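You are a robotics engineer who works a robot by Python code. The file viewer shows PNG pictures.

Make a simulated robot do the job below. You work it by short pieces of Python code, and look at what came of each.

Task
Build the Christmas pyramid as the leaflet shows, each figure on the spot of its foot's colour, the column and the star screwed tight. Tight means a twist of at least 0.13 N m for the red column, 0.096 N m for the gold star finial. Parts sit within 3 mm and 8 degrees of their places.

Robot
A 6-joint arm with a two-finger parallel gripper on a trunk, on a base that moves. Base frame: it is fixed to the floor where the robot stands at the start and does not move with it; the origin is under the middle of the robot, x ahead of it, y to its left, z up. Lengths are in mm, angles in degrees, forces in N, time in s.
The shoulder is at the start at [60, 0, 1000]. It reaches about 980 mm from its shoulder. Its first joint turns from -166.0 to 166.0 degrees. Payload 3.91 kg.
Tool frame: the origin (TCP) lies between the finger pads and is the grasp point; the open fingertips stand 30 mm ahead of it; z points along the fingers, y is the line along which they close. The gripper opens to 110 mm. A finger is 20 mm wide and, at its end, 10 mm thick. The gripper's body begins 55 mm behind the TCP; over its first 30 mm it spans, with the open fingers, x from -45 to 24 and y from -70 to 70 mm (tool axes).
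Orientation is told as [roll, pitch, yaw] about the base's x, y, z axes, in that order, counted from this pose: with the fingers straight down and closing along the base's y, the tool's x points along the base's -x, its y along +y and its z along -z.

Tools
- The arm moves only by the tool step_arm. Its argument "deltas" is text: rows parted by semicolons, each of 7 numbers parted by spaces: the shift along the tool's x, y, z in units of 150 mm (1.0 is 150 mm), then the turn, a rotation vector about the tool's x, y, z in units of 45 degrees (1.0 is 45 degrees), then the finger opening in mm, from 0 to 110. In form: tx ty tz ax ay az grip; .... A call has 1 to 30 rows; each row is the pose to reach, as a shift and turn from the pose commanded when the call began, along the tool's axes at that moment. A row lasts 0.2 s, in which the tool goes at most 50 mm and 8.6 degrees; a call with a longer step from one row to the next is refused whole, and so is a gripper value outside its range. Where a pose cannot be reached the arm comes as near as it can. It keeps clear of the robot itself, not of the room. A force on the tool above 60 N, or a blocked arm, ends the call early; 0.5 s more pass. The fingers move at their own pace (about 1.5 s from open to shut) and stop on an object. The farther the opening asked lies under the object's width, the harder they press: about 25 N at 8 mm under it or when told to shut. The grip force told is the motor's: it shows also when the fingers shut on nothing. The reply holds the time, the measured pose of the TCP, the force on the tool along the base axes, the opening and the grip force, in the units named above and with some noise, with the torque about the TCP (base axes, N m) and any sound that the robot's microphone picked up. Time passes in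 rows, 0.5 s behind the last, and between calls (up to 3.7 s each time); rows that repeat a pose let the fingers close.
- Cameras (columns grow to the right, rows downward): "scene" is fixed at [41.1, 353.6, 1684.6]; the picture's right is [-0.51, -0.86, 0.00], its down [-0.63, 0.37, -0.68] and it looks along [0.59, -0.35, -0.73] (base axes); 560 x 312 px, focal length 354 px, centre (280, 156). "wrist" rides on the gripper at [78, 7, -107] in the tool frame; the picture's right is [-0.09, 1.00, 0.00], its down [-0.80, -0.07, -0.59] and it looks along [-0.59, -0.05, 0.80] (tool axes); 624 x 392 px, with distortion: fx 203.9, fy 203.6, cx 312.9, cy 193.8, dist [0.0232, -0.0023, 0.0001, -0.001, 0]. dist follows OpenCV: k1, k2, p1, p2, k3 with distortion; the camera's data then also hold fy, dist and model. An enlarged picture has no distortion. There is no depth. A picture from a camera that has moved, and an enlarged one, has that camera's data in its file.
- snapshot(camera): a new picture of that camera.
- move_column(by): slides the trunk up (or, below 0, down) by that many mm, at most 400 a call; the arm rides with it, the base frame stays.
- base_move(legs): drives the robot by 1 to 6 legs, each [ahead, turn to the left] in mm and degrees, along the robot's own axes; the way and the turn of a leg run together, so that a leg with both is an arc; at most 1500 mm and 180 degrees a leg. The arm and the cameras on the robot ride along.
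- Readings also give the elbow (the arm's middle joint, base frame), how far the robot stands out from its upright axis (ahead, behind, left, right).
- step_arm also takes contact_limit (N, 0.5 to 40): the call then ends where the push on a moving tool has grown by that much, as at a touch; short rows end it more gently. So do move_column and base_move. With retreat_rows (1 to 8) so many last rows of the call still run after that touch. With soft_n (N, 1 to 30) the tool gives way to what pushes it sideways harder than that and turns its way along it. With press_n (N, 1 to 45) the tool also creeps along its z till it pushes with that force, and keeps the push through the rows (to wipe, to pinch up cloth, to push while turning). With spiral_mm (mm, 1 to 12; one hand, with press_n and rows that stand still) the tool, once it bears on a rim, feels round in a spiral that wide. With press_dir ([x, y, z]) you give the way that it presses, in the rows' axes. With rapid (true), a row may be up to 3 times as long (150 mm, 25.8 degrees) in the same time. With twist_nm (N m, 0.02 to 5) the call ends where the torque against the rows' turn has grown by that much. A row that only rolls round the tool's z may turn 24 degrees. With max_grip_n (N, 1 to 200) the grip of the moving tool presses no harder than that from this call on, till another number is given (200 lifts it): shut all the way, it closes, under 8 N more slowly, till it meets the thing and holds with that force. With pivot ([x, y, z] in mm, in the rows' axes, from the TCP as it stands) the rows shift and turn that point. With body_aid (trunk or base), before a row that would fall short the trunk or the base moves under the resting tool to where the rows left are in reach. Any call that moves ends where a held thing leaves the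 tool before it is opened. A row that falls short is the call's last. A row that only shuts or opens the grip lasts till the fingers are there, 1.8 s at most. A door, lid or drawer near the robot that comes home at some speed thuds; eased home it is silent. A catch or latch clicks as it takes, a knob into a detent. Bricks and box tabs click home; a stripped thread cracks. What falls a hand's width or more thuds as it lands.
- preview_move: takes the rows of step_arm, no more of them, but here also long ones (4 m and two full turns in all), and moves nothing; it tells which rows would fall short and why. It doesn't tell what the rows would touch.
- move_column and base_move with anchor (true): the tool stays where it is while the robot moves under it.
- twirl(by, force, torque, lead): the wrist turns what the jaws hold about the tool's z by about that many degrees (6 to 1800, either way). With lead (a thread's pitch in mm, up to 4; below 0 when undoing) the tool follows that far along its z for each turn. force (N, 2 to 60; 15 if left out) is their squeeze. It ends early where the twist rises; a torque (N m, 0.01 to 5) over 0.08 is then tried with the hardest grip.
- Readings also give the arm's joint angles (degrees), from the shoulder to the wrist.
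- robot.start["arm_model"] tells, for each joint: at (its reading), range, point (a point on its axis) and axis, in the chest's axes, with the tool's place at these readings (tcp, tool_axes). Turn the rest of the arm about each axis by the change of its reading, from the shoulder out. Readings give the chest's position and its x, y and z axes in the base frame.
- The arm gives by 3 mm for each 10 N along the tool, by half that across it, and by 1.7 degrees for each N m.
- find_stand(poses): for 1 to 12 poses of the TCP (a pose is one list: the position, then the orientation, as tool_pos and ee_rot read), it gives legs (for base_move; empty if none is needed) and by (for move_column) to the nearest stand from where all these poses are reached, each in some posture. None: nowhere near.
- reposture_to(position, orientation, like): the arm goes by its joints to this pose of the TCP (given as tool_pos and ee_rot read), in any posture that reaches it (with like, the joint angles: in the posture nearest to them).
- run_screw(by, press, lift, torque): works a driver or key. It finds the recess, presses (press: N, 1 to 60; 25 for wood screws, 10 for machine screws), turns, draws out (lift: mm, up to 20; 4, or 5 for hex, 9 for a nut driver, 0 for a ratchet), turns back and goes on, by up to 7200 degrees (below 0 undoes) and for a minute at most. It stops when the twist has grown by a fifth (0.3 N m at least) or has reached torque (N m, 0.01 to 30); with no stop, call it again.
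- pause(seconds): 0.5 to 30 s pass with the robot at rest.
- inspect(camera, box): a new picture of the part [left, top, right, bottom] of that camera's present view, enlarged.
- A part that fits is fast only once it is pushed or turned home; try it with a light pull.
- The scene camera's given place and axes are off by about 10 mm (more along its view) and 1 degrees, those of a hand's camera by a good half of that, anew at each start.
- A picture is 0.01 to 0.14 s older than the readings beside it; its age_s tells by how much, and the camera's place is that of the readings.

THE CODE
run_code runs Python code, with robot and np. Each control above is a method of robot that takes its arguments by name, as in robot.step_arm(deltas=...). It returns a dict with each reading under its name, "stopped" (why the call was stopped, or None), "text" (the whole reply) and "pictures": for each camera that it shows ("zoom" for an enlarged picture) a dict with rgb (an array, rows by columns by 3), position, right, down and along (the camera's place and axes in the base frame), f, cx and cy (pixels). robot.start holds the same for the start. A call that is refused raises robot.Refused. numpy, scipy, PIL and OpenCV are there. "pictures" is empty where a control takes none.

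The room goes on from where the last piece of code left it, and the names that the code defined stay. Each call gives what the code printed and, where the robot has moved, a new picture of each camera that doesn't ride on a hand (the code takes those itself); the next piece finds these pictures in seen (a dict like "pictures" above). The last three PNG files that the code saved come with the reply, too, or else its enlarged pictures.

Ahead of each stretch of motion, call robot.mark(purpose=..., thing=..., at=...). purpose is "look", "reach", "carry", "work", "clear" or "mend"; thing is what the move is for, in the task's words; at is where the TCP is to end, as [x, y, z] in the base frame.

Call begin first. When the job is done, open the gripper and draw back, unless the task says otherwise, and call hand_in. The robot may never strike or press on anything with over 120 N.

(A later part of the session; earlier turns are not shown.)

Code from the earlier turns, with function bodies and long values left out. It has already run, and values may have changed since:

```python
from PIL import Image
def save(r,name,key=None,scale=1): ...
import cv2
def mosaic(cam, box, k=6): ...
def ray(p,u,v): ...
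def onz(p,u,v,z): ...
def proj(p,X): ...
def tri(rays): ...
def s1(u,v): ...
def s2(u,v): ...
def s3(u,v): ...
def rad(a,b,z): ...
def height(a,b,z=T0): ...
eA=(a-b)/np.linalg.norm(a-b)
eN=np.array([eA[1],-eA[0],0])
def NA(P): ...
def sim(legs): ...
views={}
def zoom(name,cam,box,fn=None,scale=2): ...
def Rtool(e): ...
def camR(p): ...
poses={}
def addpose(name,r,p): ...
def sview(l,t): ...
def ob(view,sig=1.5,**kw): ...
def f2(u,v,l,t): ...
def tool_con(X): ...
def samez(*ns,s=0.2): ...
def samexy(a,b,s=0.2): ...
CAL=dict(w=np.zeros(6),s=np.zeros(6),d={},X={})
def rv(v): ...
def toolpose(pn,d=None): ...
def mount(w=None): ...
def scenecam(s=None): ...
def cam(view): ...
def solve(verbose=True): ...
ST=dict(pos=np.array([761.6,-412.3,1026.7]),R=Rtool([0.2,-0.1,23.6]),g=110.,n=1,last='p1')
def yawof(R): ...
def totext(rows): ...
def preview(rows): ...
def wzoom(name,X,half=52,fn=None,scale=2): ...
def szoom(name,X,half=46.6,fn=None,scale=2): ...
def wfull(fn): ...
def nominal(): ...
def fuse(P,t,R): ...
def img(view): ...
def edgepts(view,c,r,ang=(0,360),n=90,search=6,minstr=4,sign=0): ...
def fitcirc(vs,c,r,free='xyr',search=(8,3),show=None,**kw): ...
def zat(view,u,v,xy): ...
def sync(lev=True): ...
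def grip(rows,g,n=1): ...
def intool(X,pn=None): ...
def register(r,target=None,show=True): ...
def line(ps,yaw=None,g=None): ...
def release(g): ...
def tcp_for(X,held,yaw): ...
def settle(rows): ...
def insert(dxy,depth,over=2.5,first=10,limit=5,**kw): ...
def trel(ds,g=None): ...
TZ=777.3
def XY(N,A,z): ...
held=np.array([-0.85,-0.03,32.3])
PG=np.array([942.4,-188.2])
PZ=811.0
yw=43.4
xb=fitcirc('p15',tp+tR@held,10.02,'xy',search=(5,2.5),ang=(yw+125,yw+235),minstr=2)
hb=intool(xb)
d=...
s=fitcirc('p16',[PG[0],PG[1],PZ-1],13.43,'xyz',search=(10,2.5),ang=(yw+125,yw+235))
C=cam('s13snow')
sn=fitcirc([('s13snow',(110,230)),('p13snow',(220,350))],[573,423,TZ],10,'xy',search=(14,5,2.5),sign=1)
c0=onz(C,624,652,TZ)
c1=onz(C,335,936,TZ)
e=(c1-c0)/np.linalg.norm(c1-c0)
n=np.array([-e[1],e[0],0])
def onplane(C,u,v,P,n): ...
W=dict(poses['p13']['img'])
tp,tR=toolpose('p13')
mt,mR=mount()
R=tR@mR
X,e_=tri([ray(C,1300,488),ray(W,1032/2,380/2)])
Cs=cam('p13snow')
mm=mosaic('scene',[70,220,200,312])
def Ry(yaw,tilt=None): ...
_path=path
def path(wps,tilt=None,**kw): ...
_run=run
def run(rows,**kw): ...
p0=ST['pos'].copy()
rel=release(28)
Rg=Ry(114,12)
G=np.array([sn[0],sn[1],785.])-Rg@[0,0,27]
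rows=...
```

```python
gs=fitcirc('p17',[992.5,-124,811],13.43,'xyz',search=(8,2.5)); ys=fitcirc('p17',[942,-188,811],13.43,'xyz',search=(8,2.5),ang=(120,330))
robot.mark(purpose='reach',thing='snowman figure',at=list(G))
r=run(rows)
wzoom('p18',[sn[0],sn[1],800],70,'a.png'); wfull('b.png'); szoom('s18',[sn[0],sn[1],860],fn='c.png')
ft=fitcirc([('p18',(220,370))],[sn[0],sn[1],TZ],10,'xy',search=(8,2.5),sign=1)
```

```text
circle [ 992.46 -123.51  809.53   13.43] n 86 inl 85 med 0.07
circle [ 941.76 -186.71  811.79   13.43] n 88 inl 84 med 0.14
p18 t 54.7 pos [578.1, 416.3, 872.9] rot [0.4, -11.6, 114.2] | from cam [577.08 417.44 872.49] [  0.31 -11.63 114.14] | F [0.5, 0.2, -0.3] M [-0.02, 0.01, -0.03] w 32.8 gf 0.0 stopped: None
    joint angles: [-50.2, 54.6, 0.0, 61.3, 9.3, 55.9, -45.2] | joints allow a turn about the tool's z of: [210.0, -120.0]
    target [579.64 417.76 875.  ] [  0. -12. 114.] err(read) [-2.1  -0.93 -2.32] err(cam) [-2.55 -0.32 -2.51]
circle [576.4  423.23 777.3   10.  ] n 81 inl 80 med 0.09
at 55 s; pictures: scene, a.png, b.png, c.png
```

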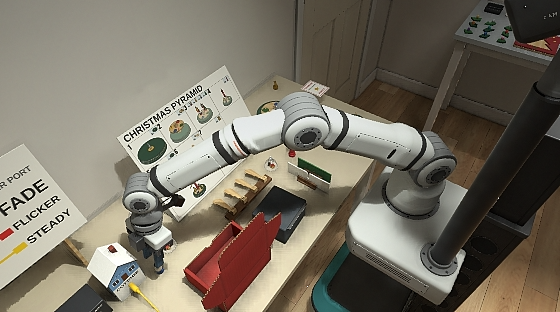

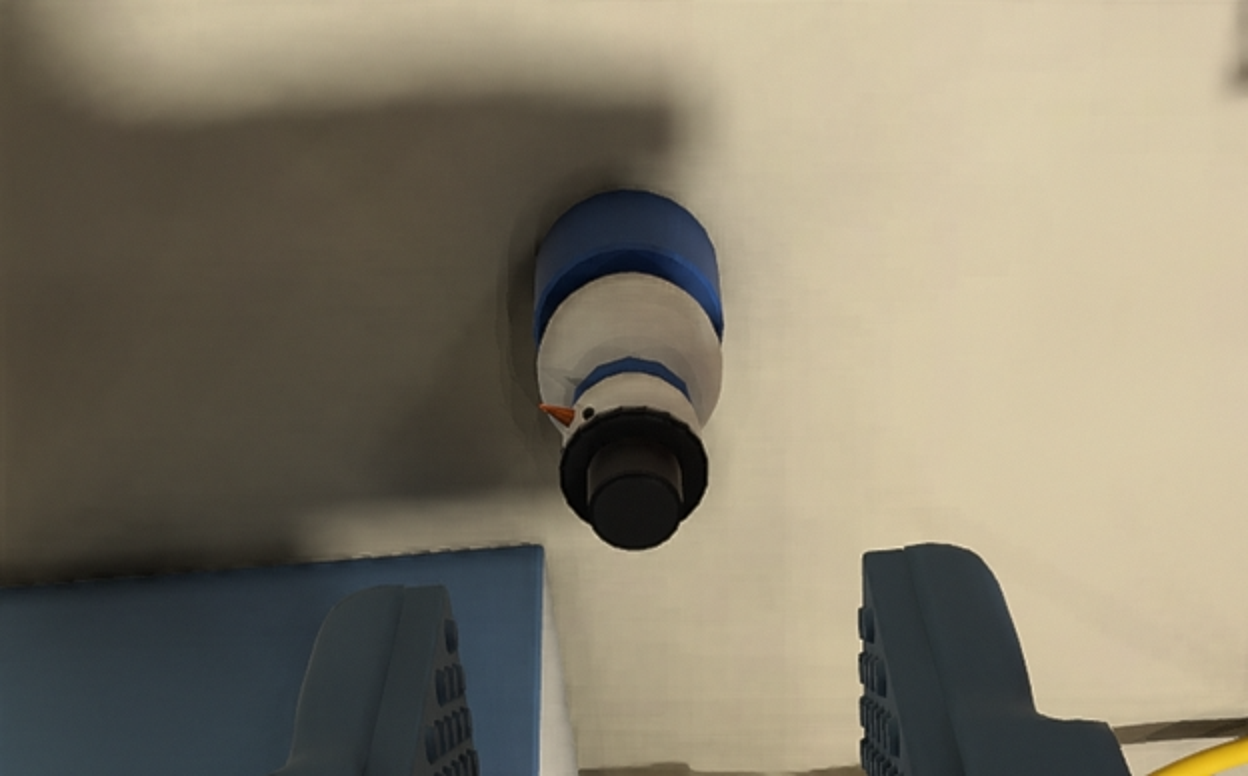

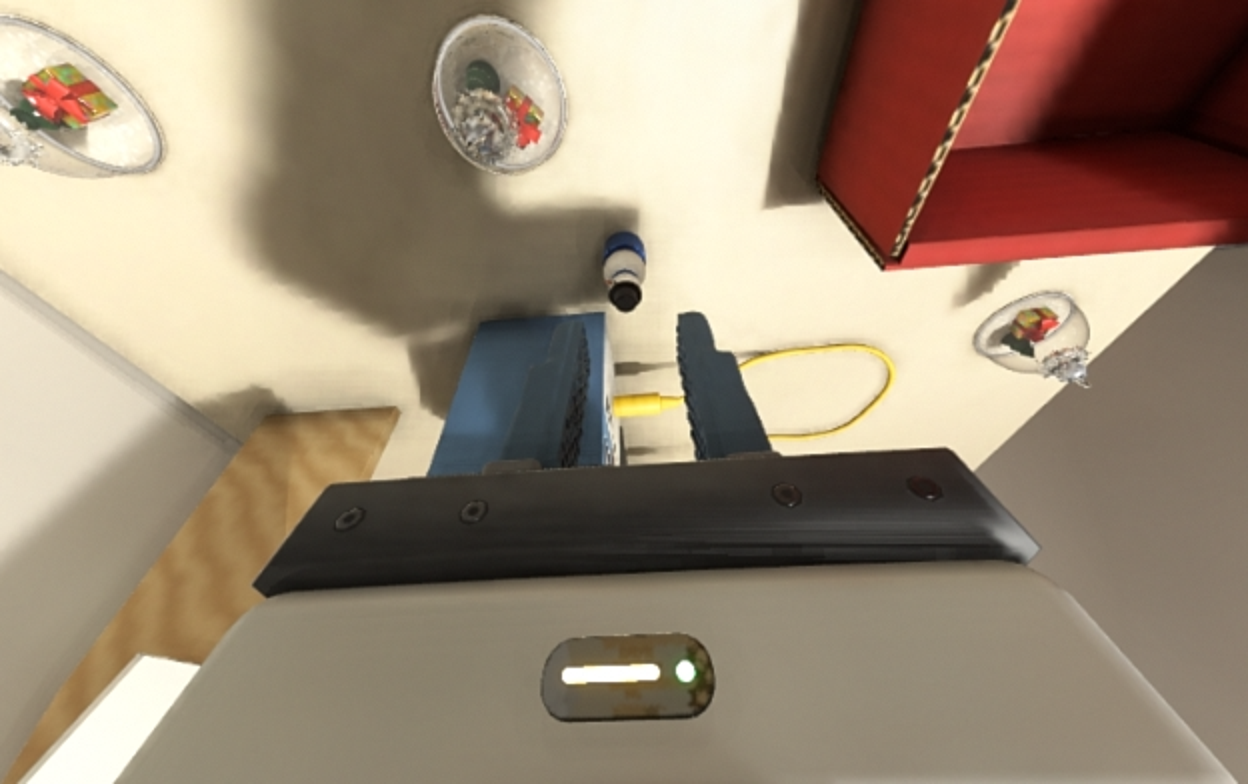

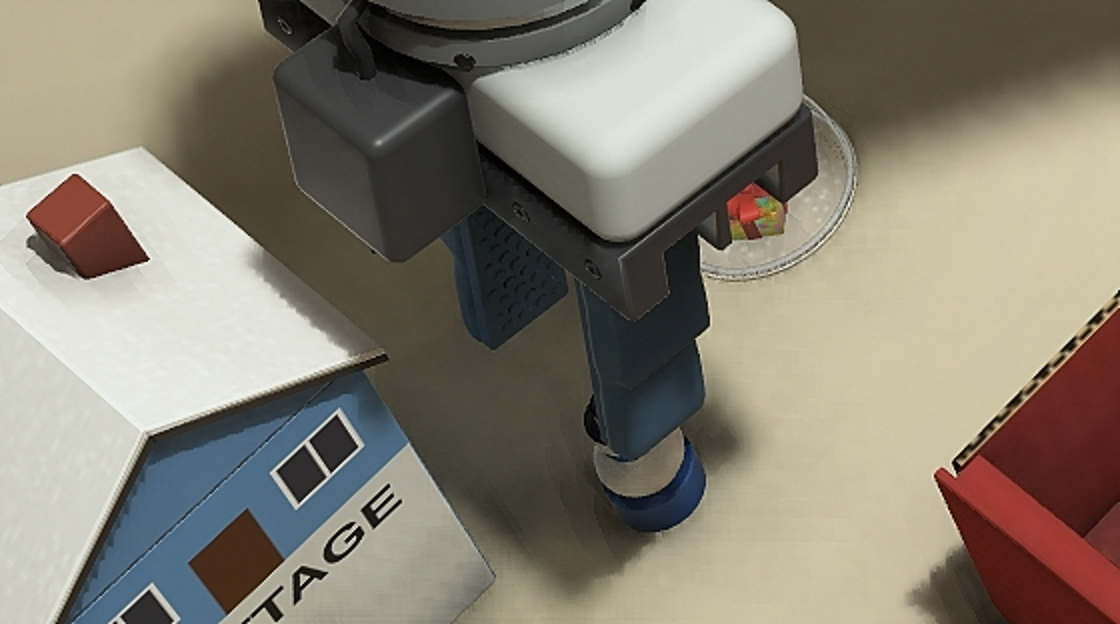

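```python
C=cam('s18'); tp,tR=toolpose('p18')
for p in [(388,262),(294,183),(381,145)]:
    X=onplane(C,*p,tp+tR@[-45,0,0],tR[:,0]); t=intool(X); print(t,'at grasp',NA(G+Rg@t))
W=dict(poses['p18']['img']); mt,mR=mount(); R=tR@mR; W.update(position=tp+tR@mt,right=R[:,0],down=R[:,1],along=R[:,2])
X,e_=tri([ray(cam('s11_angel'),407,750),ray(W,480/2,135/2)]); print('dome top',NA(X),e_)
print('body edge at grasp',NA(G+Rg@[24,0,-55]),'camera',NA(G+Rg@[76,0,-95]))
C=cam('p18'); X,e_=tri([ray(C,541,406),ray(cam('p13snow'),574,493)]); print('nose',X-sn[:3],e_)
print('hat',tri([ray(C,636,511),ray(cam('s13snow'),797,388)]),'cottage corner',NA(onz(C,544,545,TZ)))
```

```text
[-45.    11.63 -56.53] at grasp [687.47 179.43 876.06]
[-45.   -16.19 -57.44] at grasp [715.29 179.3  876.95]
[-45.    17.57 -95.67] at grasp [681.55 171.29 914.35]
dome top [738.08  89.85 813.9 ] [0.96, 0.96]
body edge at grasp [699.23 112.28 860.22] camera [699.34  53.1  888.53]
nose [ 8.96  0.15 30.39] [0.42, 0.42]
hat (array([576.54, 422.7 , 820.77]), [0.03, 0.03]) cottage corner [711.56 188.52 777.3 ]
at 55 s; pictures: none, as the robot has not moved
```

```python
sync(); 
Rg=Ry(114,18); G=np.array([576.45,423.0,785.6])-Rg@[0,0,27]
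print(NA(G+Rg@[-45,-16,-56.5]), (G+Rg@[9.4,0,30])[2])
rows=path([G+[0,0,25],G],yaw=114,tilt=18,g=31,acc=7); 
# finish the lean in the upper half of the way
n=len(rows); rows=[(p,Rtool([0,-(12+6*min(1,(i+1)/(n*0.55))),114]),g) for i,(p,R,g) in enumerate(rows)]
rows=grip(rows+[rows[-1]],11)
robot.mark(purpose='reach',thing='snowman figure',at=list(G))
r=run(rows)
wzoom('p19',[sn[0],sn[1],795],60,'a.png'); szoom('s19',[sn[0],sn[1],840],fn='c.png')
xb=fitcirc('p19',[576.45,423,TZ],10.02,'xy',search=(8,2.5),ang=(235,350),sign=1); print(intool(xb))
```

```text
[714.34 170.3  878.92] 779.8420707039901
p19 t 56.9 pos [580.1, 414.1, 812.0] rot [0.1, -18.1, 113.9] | from cam [578.81 416.66 810.79] [  0.17 -18.2  113.98] | F [1.3, -0.3, 1.1] M [0.03, 0.0, 0.01] w 18.6 gf 18.7 stopped: None
    mean force: [0.0, 0.23, 0.36] | joint angles: [-48.7, 56.6, 0.0, 68.6, 18.0, 42.6, -53.8] | joints allow a turn about the tool's z of: [220.0, -120.0]
    target [579.84 415.38 811.28] [  0. -18. 114.] err(read) [-0.31 -0.    0.07] err(cam) [-1.03  1.28 -0.49]
circle [575.63 424.25 777.3   10.02] n 83 inl 83 med 0.15
[ 1.39 -0.11 35.38]
at 57 s; pictures: scene, a.png, c.png
```

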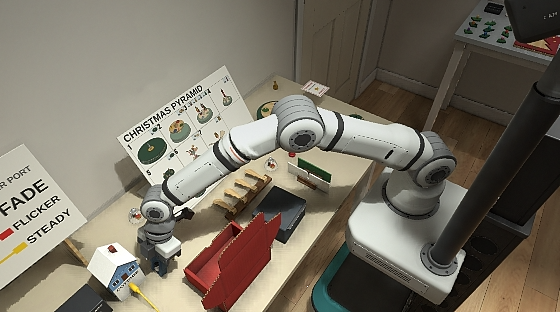

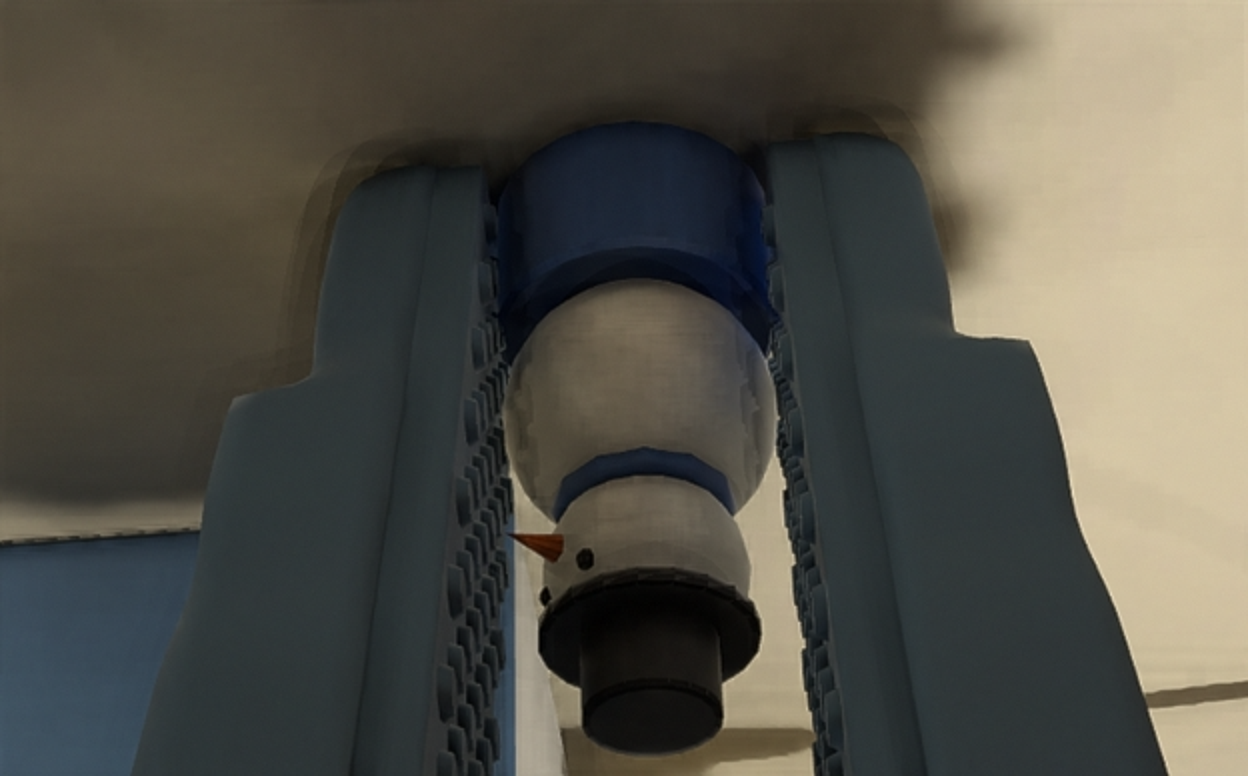

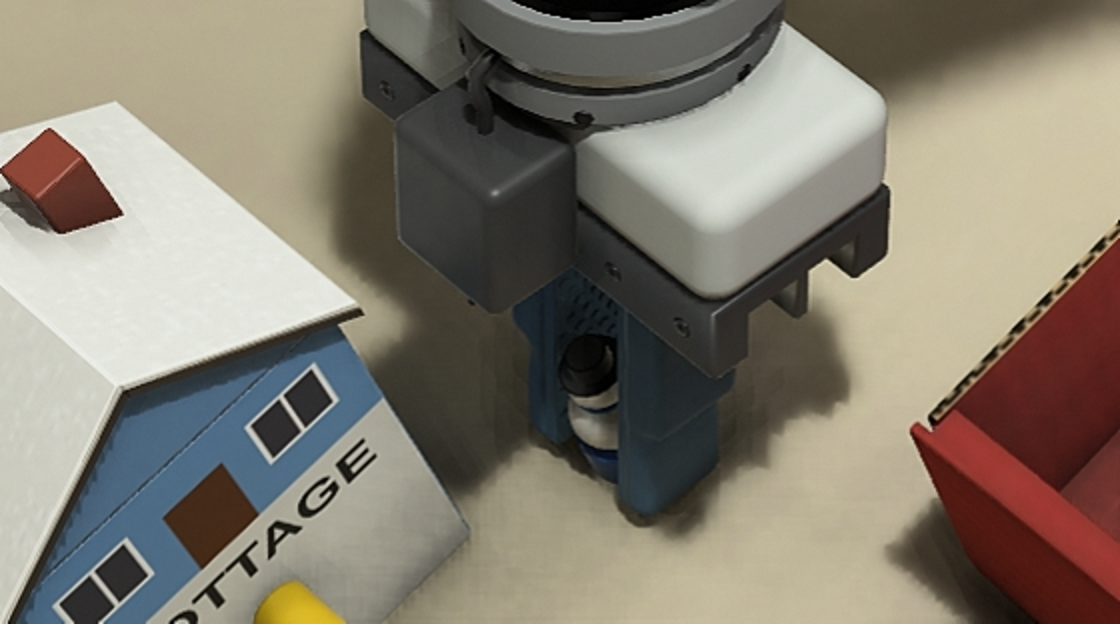

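```python
hr=fitcirc('p18',[576.5,422.7,820.8],4.2,'xyr',search=(6,2.5),ang=(30,200),sign=1)
hh=fitcirc('p19',[576,423.5,820.8],hr[3],'xyz',search=(14,2.5),ang=(30,200),sign=1); print(intool(hh),intool(hh[:3]-[0,0,43.5]))
X,e_=tri([ray(cam('p19'),652,718),ray(cam('s19'),589,352)]); print(X,e_,intool(X-[0,0,43.5]))
held=np.array([1.8,-0.1,35.3])
PG=np.array([998.2,-181.0]); yw=74.3
hov=tcp_for([PG[0],PG[1],PZ+27],held,yw)
g0=ST['pos'].copy()
rows=settle(path([g0-12*eA+[0,0,135],XY(712,-40,955),XY(748,-430,958),[hov[0],hov[1],940],hov],yaw=yw,rad=55,vmax=46,yspan=(0.12,0.9)))
print(len(rows),[np.round(NA(r_[0])) for r_ in rows]); preview(rows)
robot.mark(purpose='carry',thing='snowman figure',at=list(tcp_for([PG[0],PG[1],PZ],held,yw)))
r=run(rows)
wzoom('p20',[PG[0],PG[1],PZ+22],60,'a.png'); szoom('s20',[PG[0],PG[1],835],fn='b.png')
s=fitcirc('p20',[PG[0],PG[1],PZ],13.43,'xyz',search=(12,2.5),ang=(yw+60,yw+300)); print(intool(s))
```

```text
circle [576.57 422.85 820.8    4.4 ] n 84 inl 80 med 0.1
circle [576.87 421.66 822.02   4.4 ] n 90 inl 87 med 0.29
[-9.81 -0.09 -8.01] [ 3.74 -0.19 33.33]
[576.8  421.67 821.83] [0.13, 0.13] [ 3.77 -0.14 33.51]
24 [array([698., 144., 818.]), array([698., 142., 839.]), array([698., 139., 874.]), array([699., 131., 918.]), array([701.,  97., 946.]), array([705.,  52., 950.]), array([708.,   6., 953.]), array([712., -39., 954.]), array([716., -85., 955.]), array([ 720., -130.,  956.]), array([ 725., -176.,  956.]), array([ 729., -221.,  956.]), array([ 733., -267.,  957.]), array([ 737., -313.,  957.]), array([ 741., -358.,  957.]), array([ 747., -403.,  957.]), array([ 761., -447.,  955.]), array([ 781., -487.,  951.]), array([ 804., -527.,  946.]), array([ 825., -563.,  931.]), array([ 833., -576.,  900.]), array([ 833., -577.,  879.]),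 array([ 833., -577.,  872.]), array([ 833., -577.,  872.])]
every row is in reach
p20 t 62.0 pos [994.0, -190.0, 872.7] rot [0.2, -18.0, 74.2] | from cam [ 994.68 -189.34  871.61] [  0.03 -18.04  74.05] | F [-0.3, 0.0, -0.5] M [0.01, -0.01, 0.0] w 18.5 gf 18.3 stopped: None
    joint angles: [19.7, 38.9, 0.0, 93.4, 24.6, 44.3, -87.5] | joints allow a turn about the tool's z of: [260.0, -80.0]
    target [ 995.62 -189.83  872.13] [  0.  -18.   74.3] err(read) [-1.43  0.19  0.  ] err(cam) [-0.94  0.48 -0.52]
circle [ 997.91 -179.05  812.51   13.43] n 90 inl 90 med 0.14
[ 7.79 -0.8  60.16]
at 62 s; pictures: scene, a.png, b.png
```

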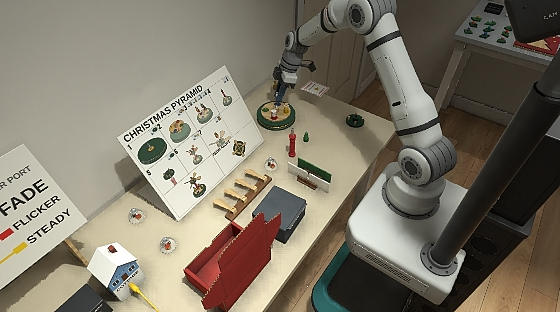

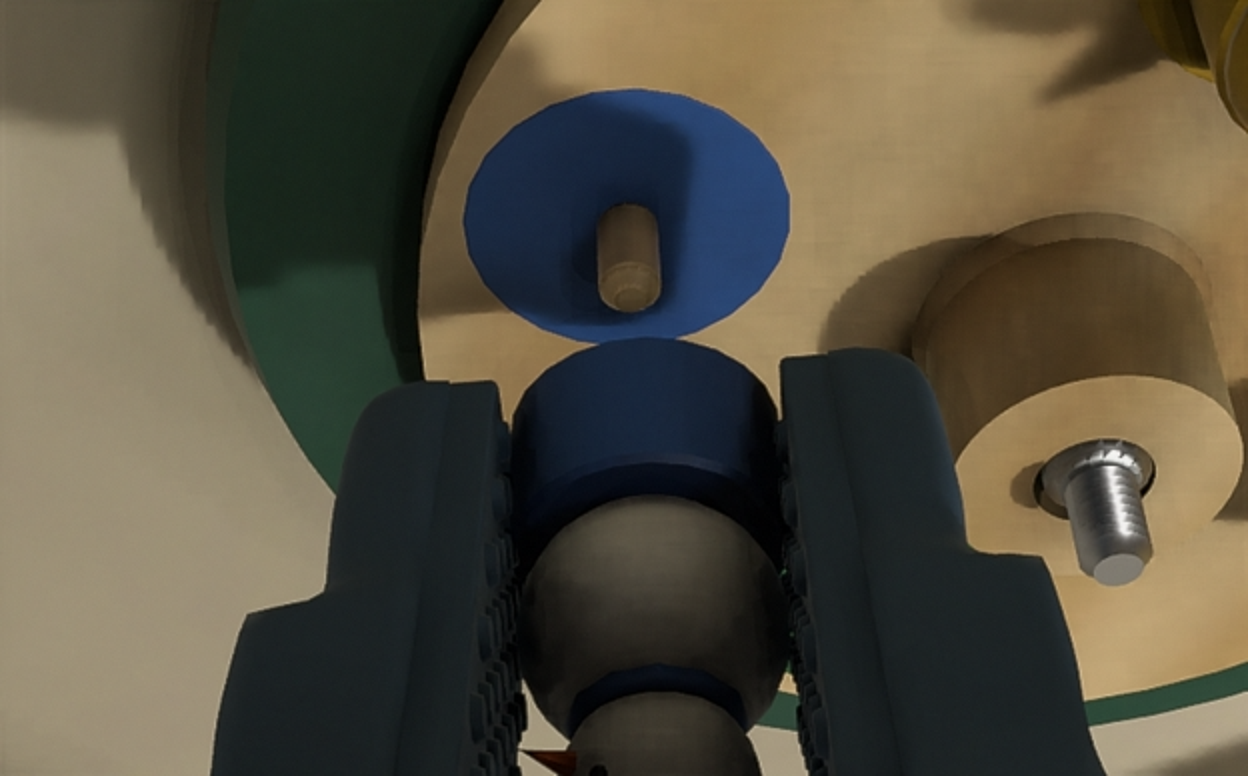

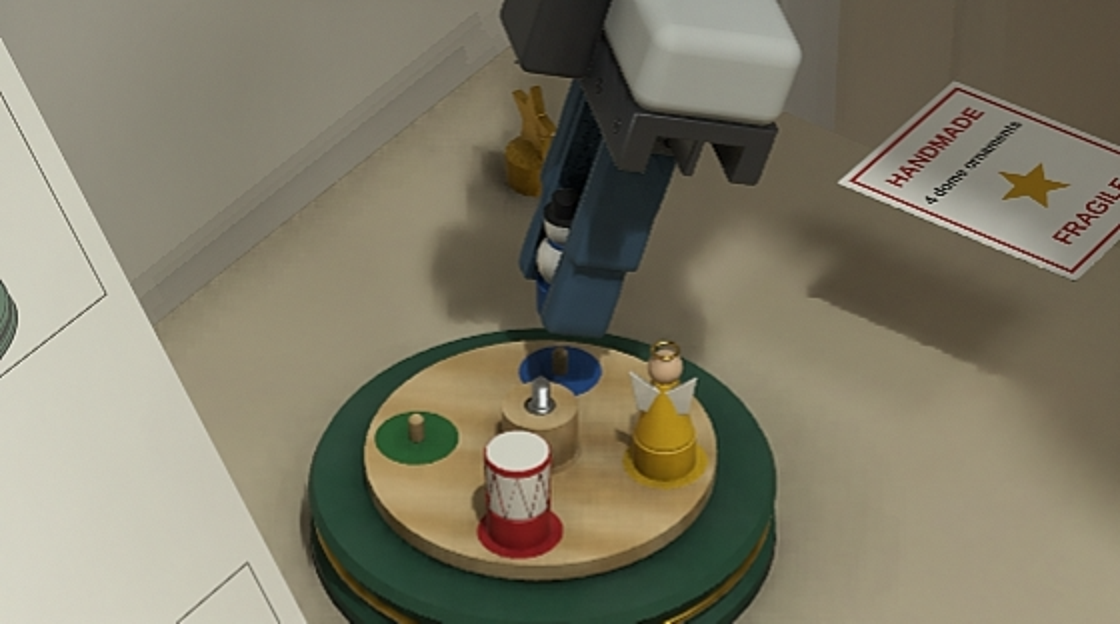

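```python
def multi(view,cam_,box,n=6):
    ims=[robot.inspect(camera=cam_,box=box)['pictures']['zoom'] for i in range(n)]
    z=dict(ims[0]); z['rgb']=np.mean([i['rgb'].astype(float) for i in ims],0).astype(np.uint8); return z
def crop(view,X,half=60,k=8,fn='a.png',marks=(),gam=0.7):
    v=views[view]; sc=v.get('sc',2); u,w=proj(cam(view),np.array(X,float))/sc
    l,t=int(u-half),int(w-half*0.75); l=max(l,0); t=max(t,0)
    im=v['rgb'][t:t+int(half*1.5),l:l+2*half]
    im=(255*(im/255.)**gam).astype(np.uint8)
    im=cv2.resize(im,None,fx=k,fy=k,interpolation=cv2.INTER_CUBIC)
    for M,col in marks:
        for p in np.atleast_2d(proj(cam(view),np.array(M,float)))/sc:
            cv2.circle(im,(int((p[0]-l)*k),int((p[1]-t)*k)),1,col,-1)
    Image.fromarray(im).save(fn); return lambda a,b:((l+a/k)*sc,(t+b/k)*sc)
def circ(c,r,n=48,axis=(0,0,1)):
    ax=np.array(axis,float); ax/=np.linalg.norm(ax); e1=np.cross([0,1,0],ax); e1/=np.linalg.norm(e1); e2=np.cross(ax,e1)
    a=np.linspace(0,2*np.pi,n,endpoint=False); return np.array(c[:3])+r*(np.cos(a)[:,None]*e1+np.sin(a)[:,None]*e2)
wzoom('p20b',toolpose('p20')[0]+[0,0,-12],60)
tp,tR=toolpose('p20')
B=tp+tR@np.array([1.39,-0.11,35.38]); Ht=tp+tR@np.array([-9.81,-0.09,-8.01]); ax=(Ht-B); print(np.linalg.norm(ax),np.degrees(np.arccos(ax[2]/np.linalg.norm(ax))))
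mk=[(circ(B,10,axis=ax),(255,0,0)),(circ(B+ax/np.linalg.norm(ax)*11,10,axis=ax),(255,255,0)),(circ(Ht,4.4,24,axis=ax),(0,255,0)),(circ(s,13.43),(255,0,255))]
f=crop('s20',B+[0,0,8],half=75,k=8,fn='a.png',marks=mk)
f2_=crop('p20b',B+[0,0,20],half=250,k=2,fn='b.png',marks=mk)
```

```text
44.812191421531686 3.5461491014454487
at 62 s; pictures: a.png, b.png
```

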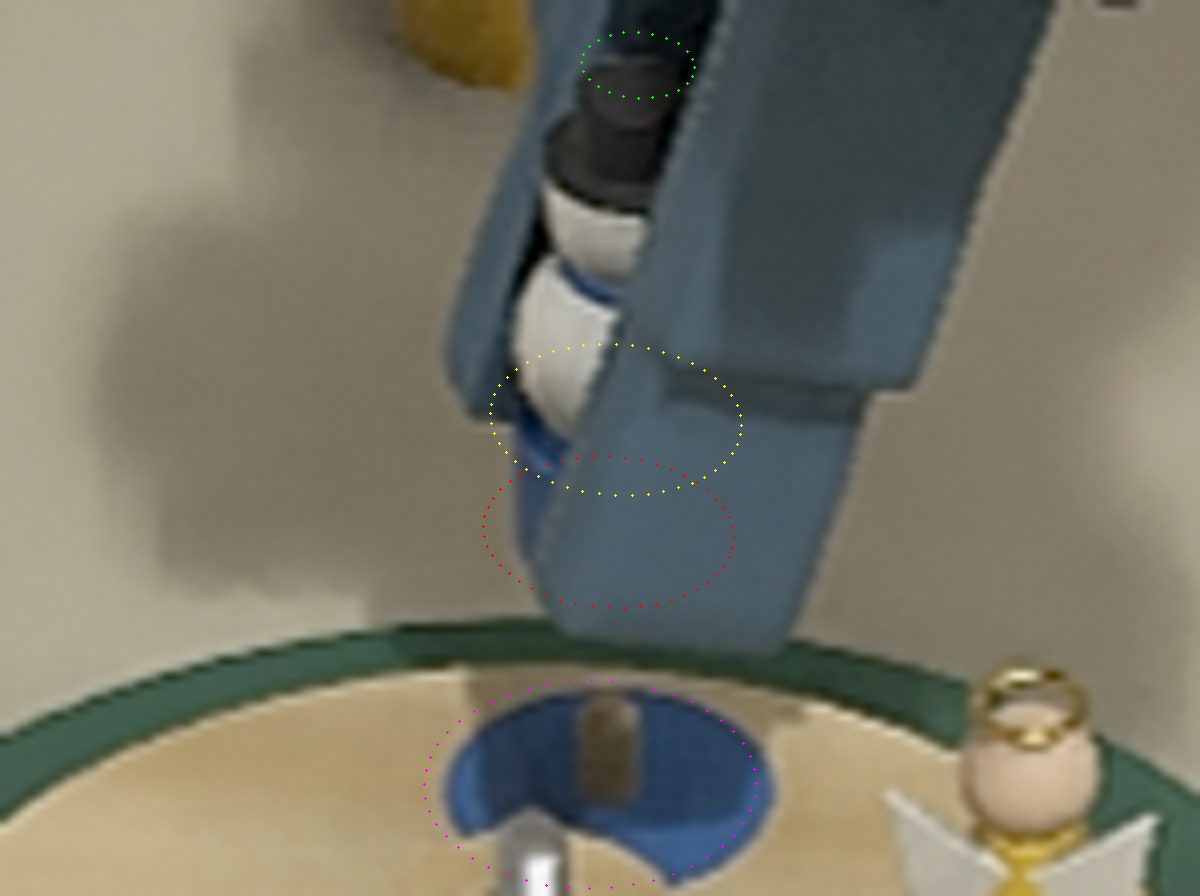

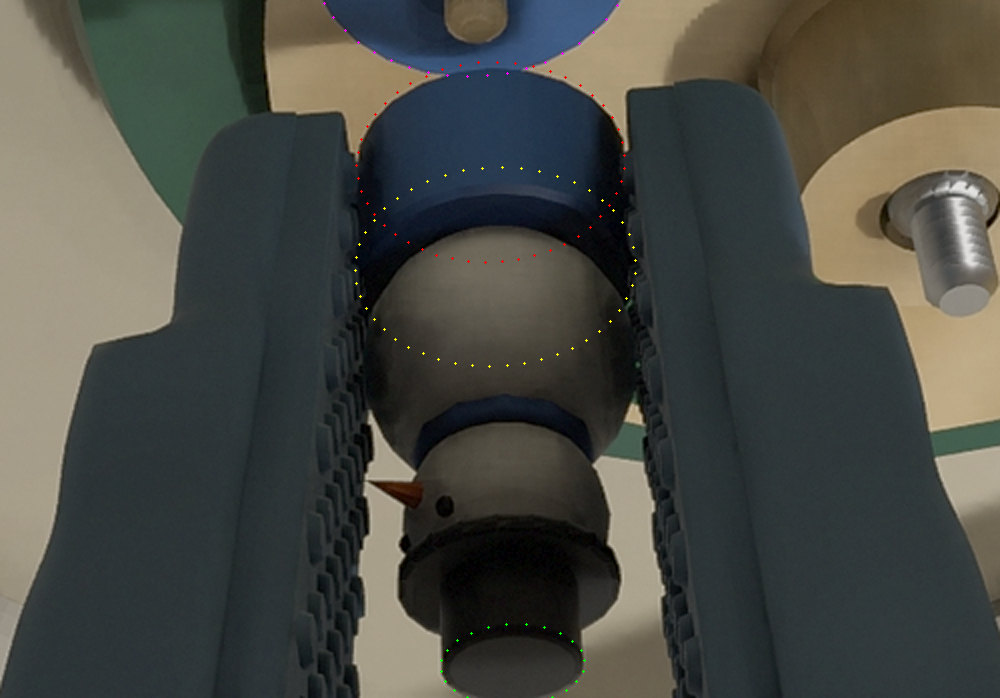

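```python
Cs=cam('s20'); Cw=cam('p20')
def plane_through(C,u,v):  # vertical plane holding the ray
    o,d=ray(C,u,v); n=np.array([-d[1],d[0],0]); return o,n/np.linalg.norm(n)
o,n=plane_through(Cs,*f(609,740)); s=fitcirc('p20',s[:3],13.43,'xyz',search=(4,2.5)); off=(s[:3]-o)@n; print('spot off scene plane',off)
o2,n2=plane_through(Cs,*f(516,520))
for z in (837,838,839,840):
    xb=fitcirc('p20',[B[0],B[1],z],10.02,'xy',search=(8,2.5),ang=(yw+120,yw+240),minstr=2); print('   ',(xb[:3]-o2)@n2-off,xb[:3]-s[:3],intool(xb))
hh=fitcirc('p20b',Ht,4.4,'xyz',search=(8,2.5),ang=(yw-80,yw+80),minstr=2); print(hh[:3]-s[:3])
```

```text
circle [ 997.92 -179.01  812.45   13.43] n 83 inl 81 med 0.16
spot off scene plane 1.570036295765999
circle [ 997.19 -179.39  837.     10.02] n 90 inl 90 med 0.2
    -7.929469156335969 [-0.73 -0.38 24.55] [ 0.72 -0.15 36.71]
circle [ 996.9  -180.27  838.     10.02] n 90 inl 90 med 0.14
    -8.84138962805167 [-1.02 -1.26 25.55] [ 1.29 -0.11 35.47]
circle [ 996.61 -181.16  839.     10.02] n 90 inl 90 med 0.15
    -9.749964305742527 [-1.31 -2.14 26.55] [ 1.86 -0.08 34.23]
circle [ 996.32 -182.04  840.     10.02] n 90 inl 90 med 0.22
    -10.66258079260607 [-1.6  -3.03 27.55] [ 2.43 -0.04 33.  ]
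circle [ 996.25 -182.92  882.72    4.4 ] n 31 inl 28 med 0.14
[-1.67 -3.91 70.26]
at 62 s; pictures: none, as the robot has not moved
```

```python
def insertw(dxy,depth,over=5.5,limit=6,yaw=None,**kw):
    tp,tR=toolpose(ST['last']); R0_=Ry(ST['yaw']); yaw=ST['yaw'] if yaw is None else yaw; ST['pos']=tp.copy(); ST['R']=R0_; ST['yaw_next']=yaw
    zs=[3.0,7.0]+list(np.arange(11,depth-1.5,3.5))+list(np.arange(depth-0.5,depth+over+0.01,1.0))
    rows=[]
    for i,z in enumerate(zs):
        f=min(1,(i+1)/2); rows.append((tp+np.array([dxy[0]*f,dxy[1]*f,-z]),Ry(ST['yaw']+(yaw-ST['yaw'])*f),ST['g']))
    z0=tp[2]; r=run(rows,contact_limit=limit,**kw); print('went down',z0-toolpose(ST['last'])[0][2],'of',depth); return r
robot.mark(purpose='carry',thing='snowman figure',at=[996,-187.5,845])
r=insertw([1.35,2.35],26.9)
wzoom('p21',[PG[0],PG[1],PZ+15],60,'a.png'); szoom('s21',[PG[0],PG[1],825],fn='b.png')
s=fitcirc('p21',[PG[0],PG[1],PZ-1],13.43,'xyz',search=(10,2.5),ang=(yw+125,yw+235)); print(intool(s))
```

```text
p21 t 64.8 pos [996.5, -189.6, 845.4] rot [0.2, -18.0, 74.2] | from cam [ 996.33 -187.02  844.51] [  0.05 -18.09  74.11] | F [-1.0, 0.1, 1.2] M [0.01, -0.01, 0.0] w 18.5 gf 18.6 stopped: stopped in row 12: the force on the tool changed by as much as was asked; the commanded pose now lies on the row's line, as far along as the tool got
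    joint angles: [19.5, 41.4, 0.0, 93.5, 25.9, 41.9, -89.1] | joints allow a turn about the tool's z of: [260.0, -80.0] | stopped in row 12: the force on the tool changed by as much as was asked; the commanded pose now lies on the row's line, as far along as the tool got
went down 27.224931916465266 of 26.9
circle [1002.2  -140.54  769.37   13.43] n 35 inl 27 med 0.51
[-21.82   7.18  86.57]
at 65 s; pictures: scene, a.png, b.png
```

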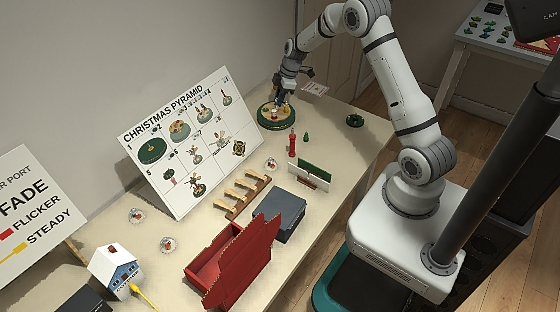

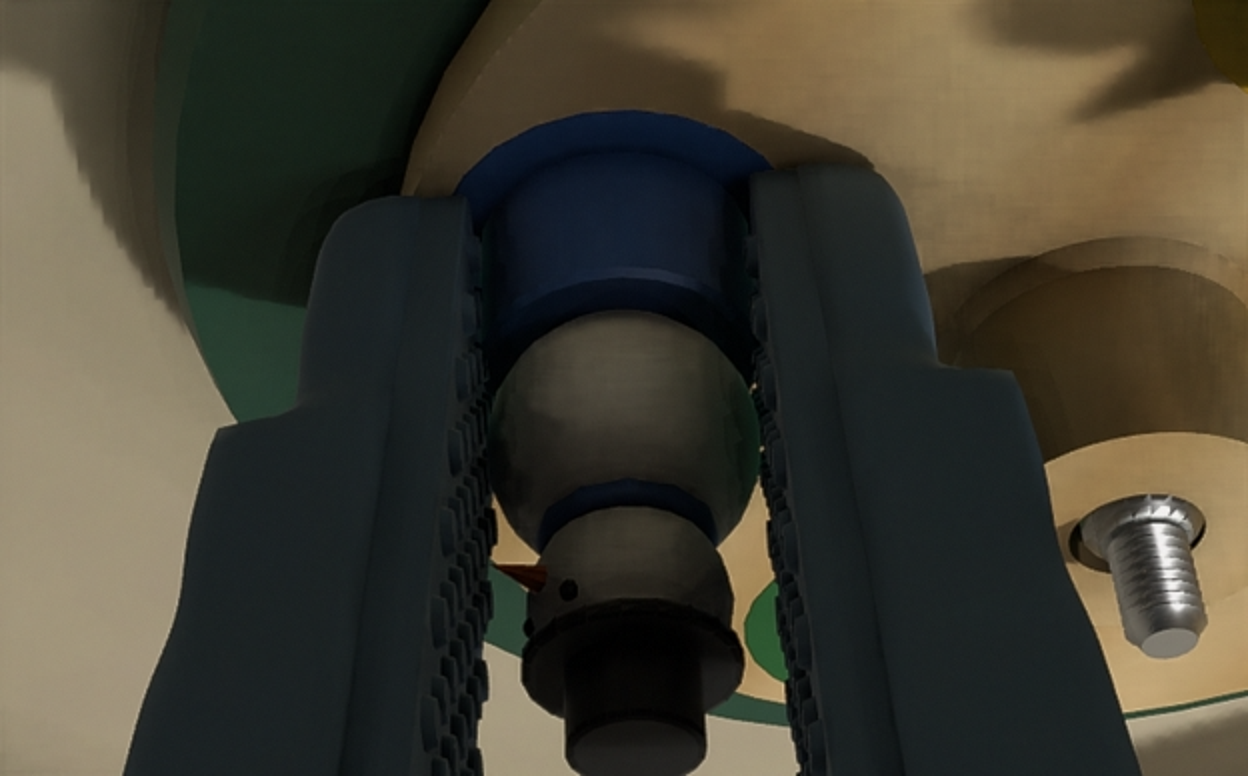

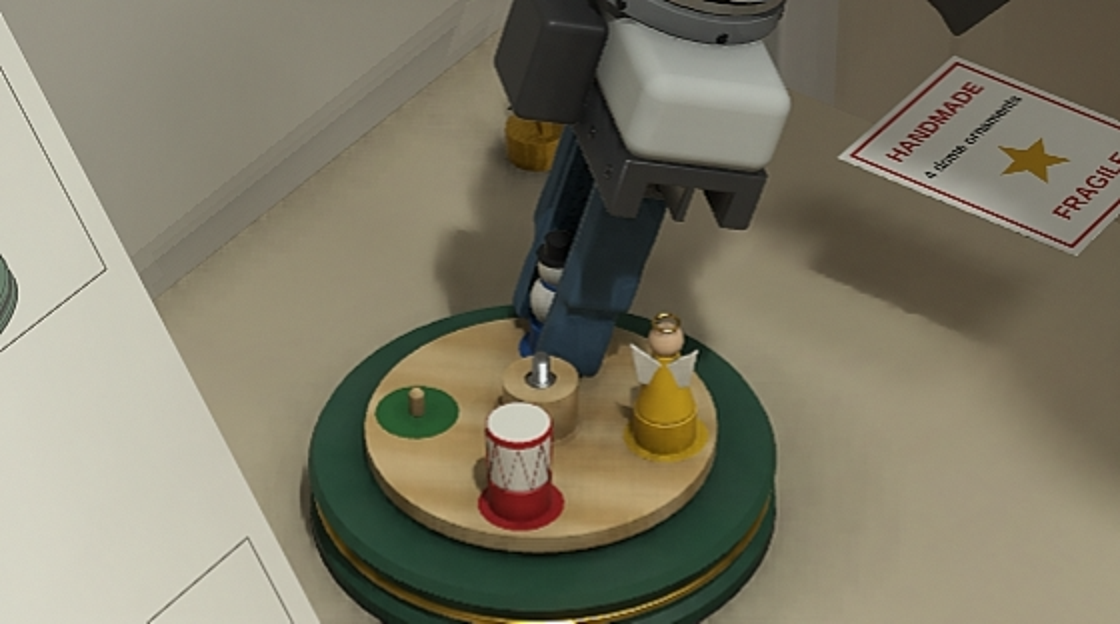

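```python
tr=onz(cam('s3_hand'),124,360,TZ); tr=fitcirc('s3_hand',tr,10,'xy',search=(6,2.5),ang=(90,220),sign=1); print(zat('s3_hand',130,248,tr[:2]))
print('col rel',NA(CAL['X']['col_top'])-NA(tr[:3]))
p0=ST['pos'].copy(); ST['R']=Ry(ST['yaw'])
robot.mark(purpose='clear',thing='snowman figure',at=[p0[0],p0[1],910])
rel=release(27); ST['g']=27
r=run(rel+path([[p0[0],p0[1],910]],g=29,gspan=(0.5,1)))
wzoom('p22',[967,-156,815],100,'a.png')
rows=settle(path([[930,-195,925],[tr[0],tr[1],925],[tr[0],tr[1],878]],yaw=26,tilt=0,g=34,rad=40,yspan=(0,0.85)))
print(len(rows),[np.round(r_[0]) for r_ in rows])
robot.mark(purpose='reach',thing='tree figure',at=[tr[0],tr[1],810])
r=run(rows)
wzoom('p23',[tr[0],tr[1],800],60,'b.png'); wfull('c.png')
ft=fitcirc([('p23',(130,290))],[tr[0],tr[1],TZ],10,'xy',search=(10,2.5),sign=1)
```

```text
circle [ 801.73 -187.23  777.3    10.  ] n 90 inl 90 med 0.15
[ 801.82 -187.11  821.93]
col rel [ -0.29  89.68 125.04]
p22 t 66.8 pos [996.0, -189.2, 911.3] rot [-0.1, -17.8, 74.0] | from cam [ 995.33 -187.04  910.8 ] [  0.02 -17.98  74.18] | F [1.2, -0.5, 0.9] M [0.0, 0.01, -0.03] w 28.6 gf 0.1 stopped: None
    joint angles: [19.4, 35.8, 0.0, 91.7, 22.8, 48.5, -84.7] | joints allow a turn about the tool's z of: [250.0, -80.0]
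    target [ 996.32 -187.66  910.  ] [  0.  -18.   74.3] err(read) [-0.54 -0.56  0.97] err(cam) [-0.99  0.62  0.8 ]
12 [array([ 992., -188.,  911.]), array([ 978., -190.,  914.]), array([ 955., -192.,  919.]), array([ 926., -193.,  923.]), array([ 898., -193.,  925.]), array([ 869., -191.,  925.]), array([ 841., -190.,  925.]), array([ 814., -188.,  917.]), array([ 803., -187.,  897.]), array([ 802., -187.,  883.]), array([ 802., -187.,  878.]), array([ 802., -187.,  878.])]
p23 t 69.4 pos [802.8, -189.6, 877.4] rot [0.0, -0.3, 25.9] | from cam [ 802.12 -188.04  876.88] [ 0.02 -0.36 25.87] | F [0.5, 0.3, 1.1] M [0.0, -0.04, -0.06] w 33.7 gf 0.1 stopped: None
    joint angles: [9.4, 19.7, 0.0, 125.1, -0.1, 34.9, -11.8] | joints allow a turn about the tool's z of: [180.0, -160.0]
    target [ 801.73 -187.23  878.  ] [ 0.  0. 26.] err(read) [ 0.7  -1.6  -0.88] err(cam) [ 0.39 -0.81 -1.12]
circle [ 802.15 -187.05  777.3    10.  ] n 82 inl 82 med 0.12
at 69 s; pictures: scene, a.png, b.png, c.png
```

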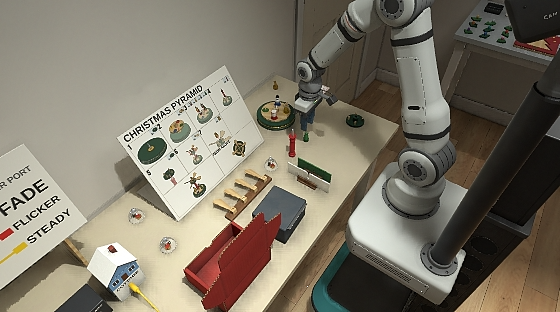

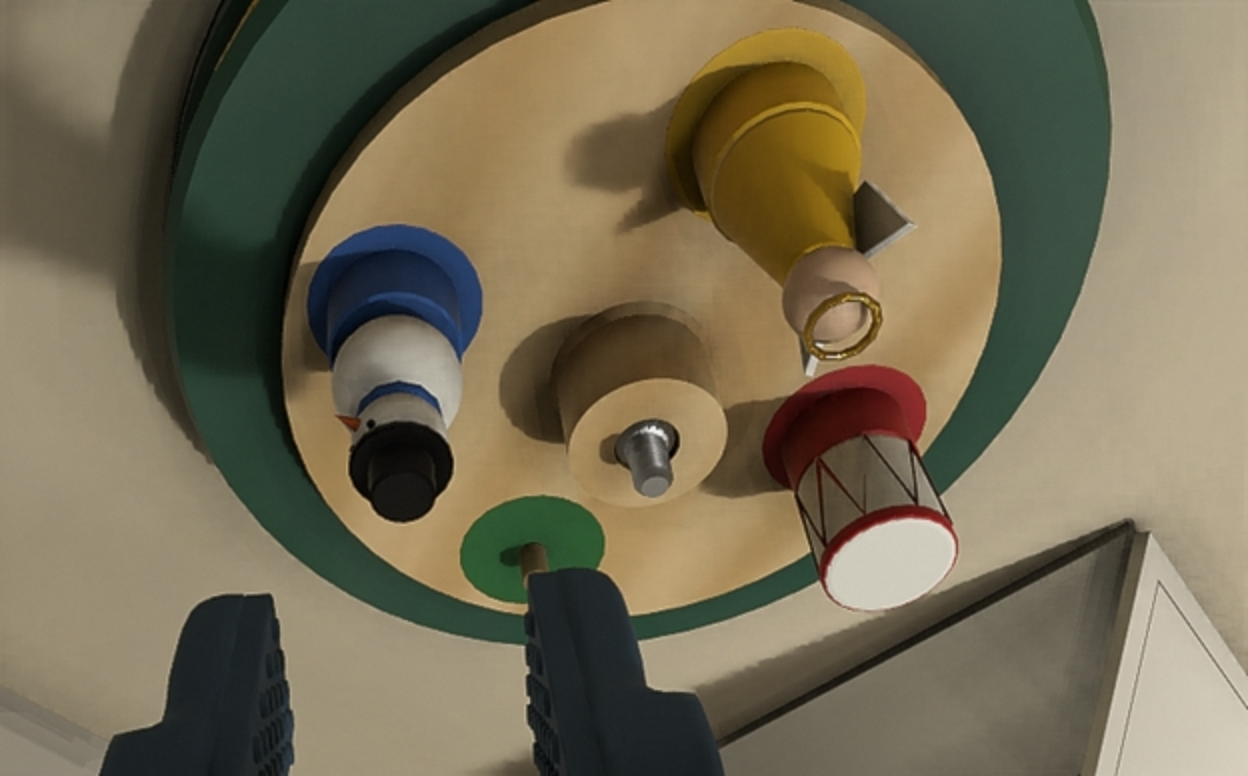

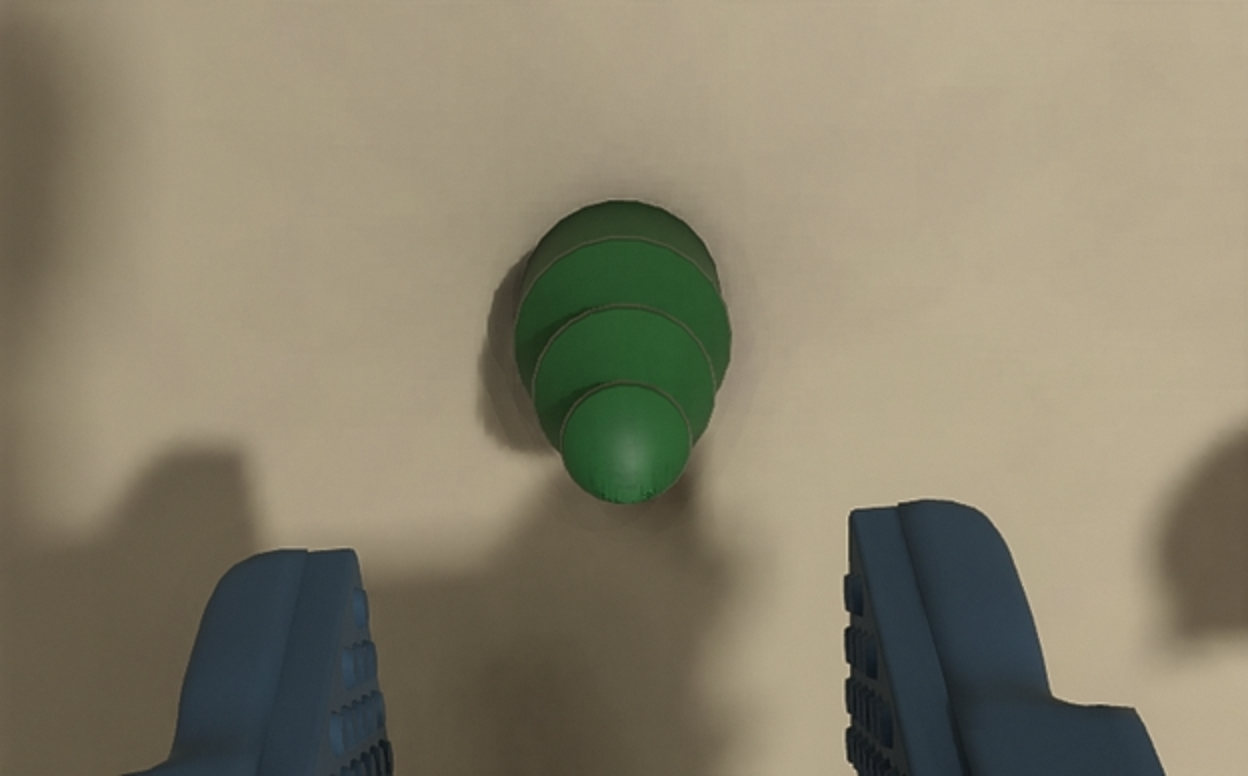

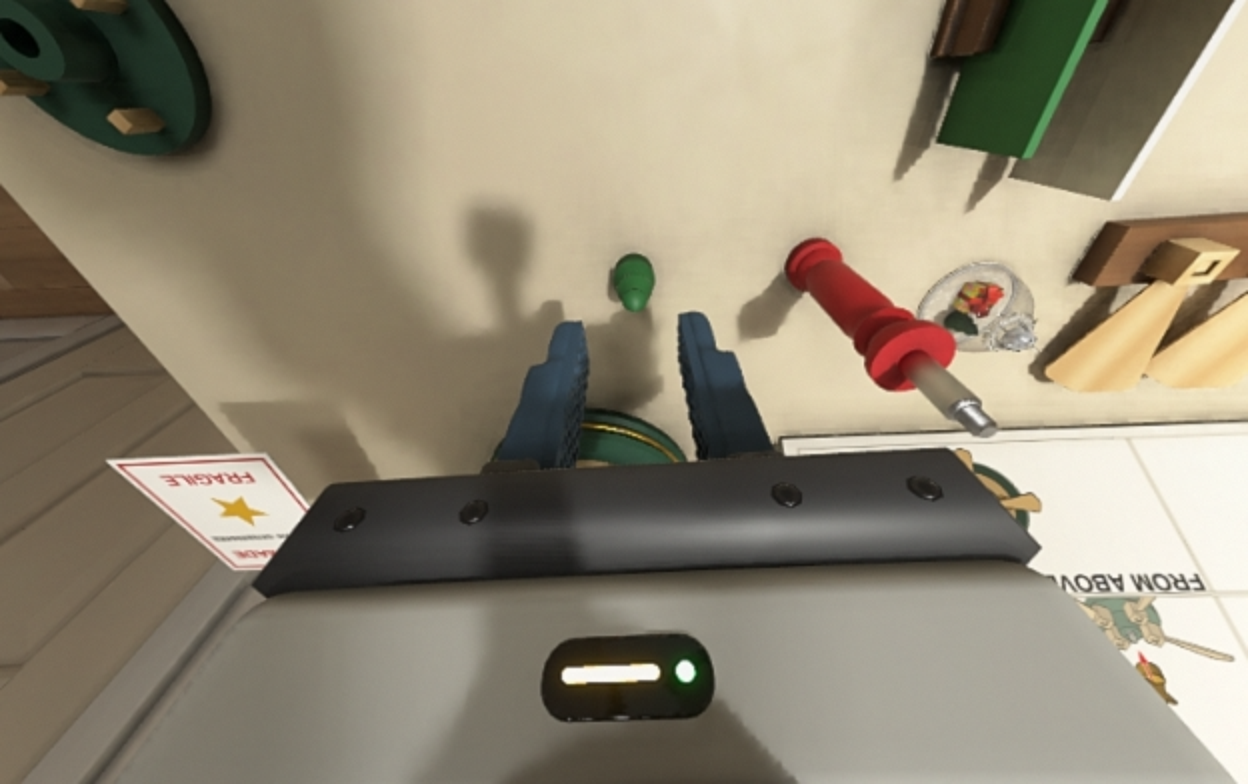

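```python
wzoom('p23col',[765,-106,850],90,'b.png'); szoom('s23',[950,-150,830],fn='c.png')
t1=fitcirc('p23',[ft[0],ft[1],789.3],10.5,'zr',search=(8,2.5),ang=(110,300))
t2=fitcirc('p23',[ft[0],ft[1],800],8.2,'zr',search=(10,2.5),ang=(110,300))
t3=fitcirc('p23',[ft[0],ft[1],811],5.6,'zr',search=(10,2.5),ang=(0,360))
gs=fitcirc('s23',[992.5,-124,811],13.43,'xy',search=(4,2.5),ang=(120,330)); gs2=fitcirc('p22',[992.5,-124,811],13.43,'xy',search=(6,2.5),ang=(150,390))
sync(); ST['R']=Ry(26)
rows=path([[ft[0],ft[1],810.0]],yaw=26,g=32,acc=8); rows=grip(rows+[rows[-1]],11)
robot.mark(purpose='reach',thing='tree figure',at=[ft[0],ft[1],810])
r=run(rows)
wzoom('p24',[ft[0],ft[1],795],60,'a.png')
xb=fitcirc('p24',[ft[0],ft[1],TZ],10.02,'xy',search=(8,2.5),ang=(146,266),sign=1); print(intool(xb))
for t in (t1,t2,t3):
    x=fitcirc('p24',t[:3],t[3],'xyz',search=(10,2.5),ang=(120,290)); print(intool(x),intool(x[:3]-[0,0,t[2]-TZ]))
```

```text
circle [ 802.15 -187.05  788.86   10.26] n 87 inl 81 med 0.2
circle [ 802.15 -187.05  800.3     8.43] n 65 inl 40 med 0.36
circle [ 802.15 -187.05  811.69    5.48] n 79 inl 61 med 0.29
circle [ 991.25 -124.19  811.     13.43] n 90 inl 89 med 0.11
circle [ 990.92 -123.52  811.     13.43] n 90 inl 90 med 0.09
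p24 t 71.5 pos [801.3, -184.4, 812.5] rot [0.0, -0.3, 25.8] | from cam [ 801.28 -184.76  809.86] [-0.01 -0.26 25.88] | F [0.6, -0.7, 0.5] M [-0.02, 0.02, 0.01] w 19.1 gf 21.4 stopped: None
    mean force: [-0.02, -0.28, -0.22] | joint angles: [9.0, 28.1, 0.0, 126.4, -0.1, 25.2, -11.3] | joints allow a turn about the tool's z of: [180.0, -160.0]
    target [ 802.15 -187.05  810.  ] [ 0.  0. 26.] err(read) [-0.84  2.45  1.19] err(cam) [-0.87  2.29 -0.14]
circle [ 801.32 -184.67  777.3    10.02] n 89 inl 82 med 0.17
[ 0.2  -0.06 33.89]
circle [ 792.2  -188.6   808.03   10.26] n 60 inl 33 med 0.69
[9.97 0.37 3.11] [10.03  0.37 14.67]
circle [ 802.61 -186.71  798.85    8.43] n 44 inl 32 med 0.43
[-0.18 -2.47 12.34] [-0.07 -2.46 35.34]
circle [ 774.68 -196.18  854.29    5.48] n 40 inl 18 med 0.95
[ 28.81   1.18 -43.24] [28.98  1.18 -8.85]
at 72 s; pictures: scene, b.png, c.png, a.png
```

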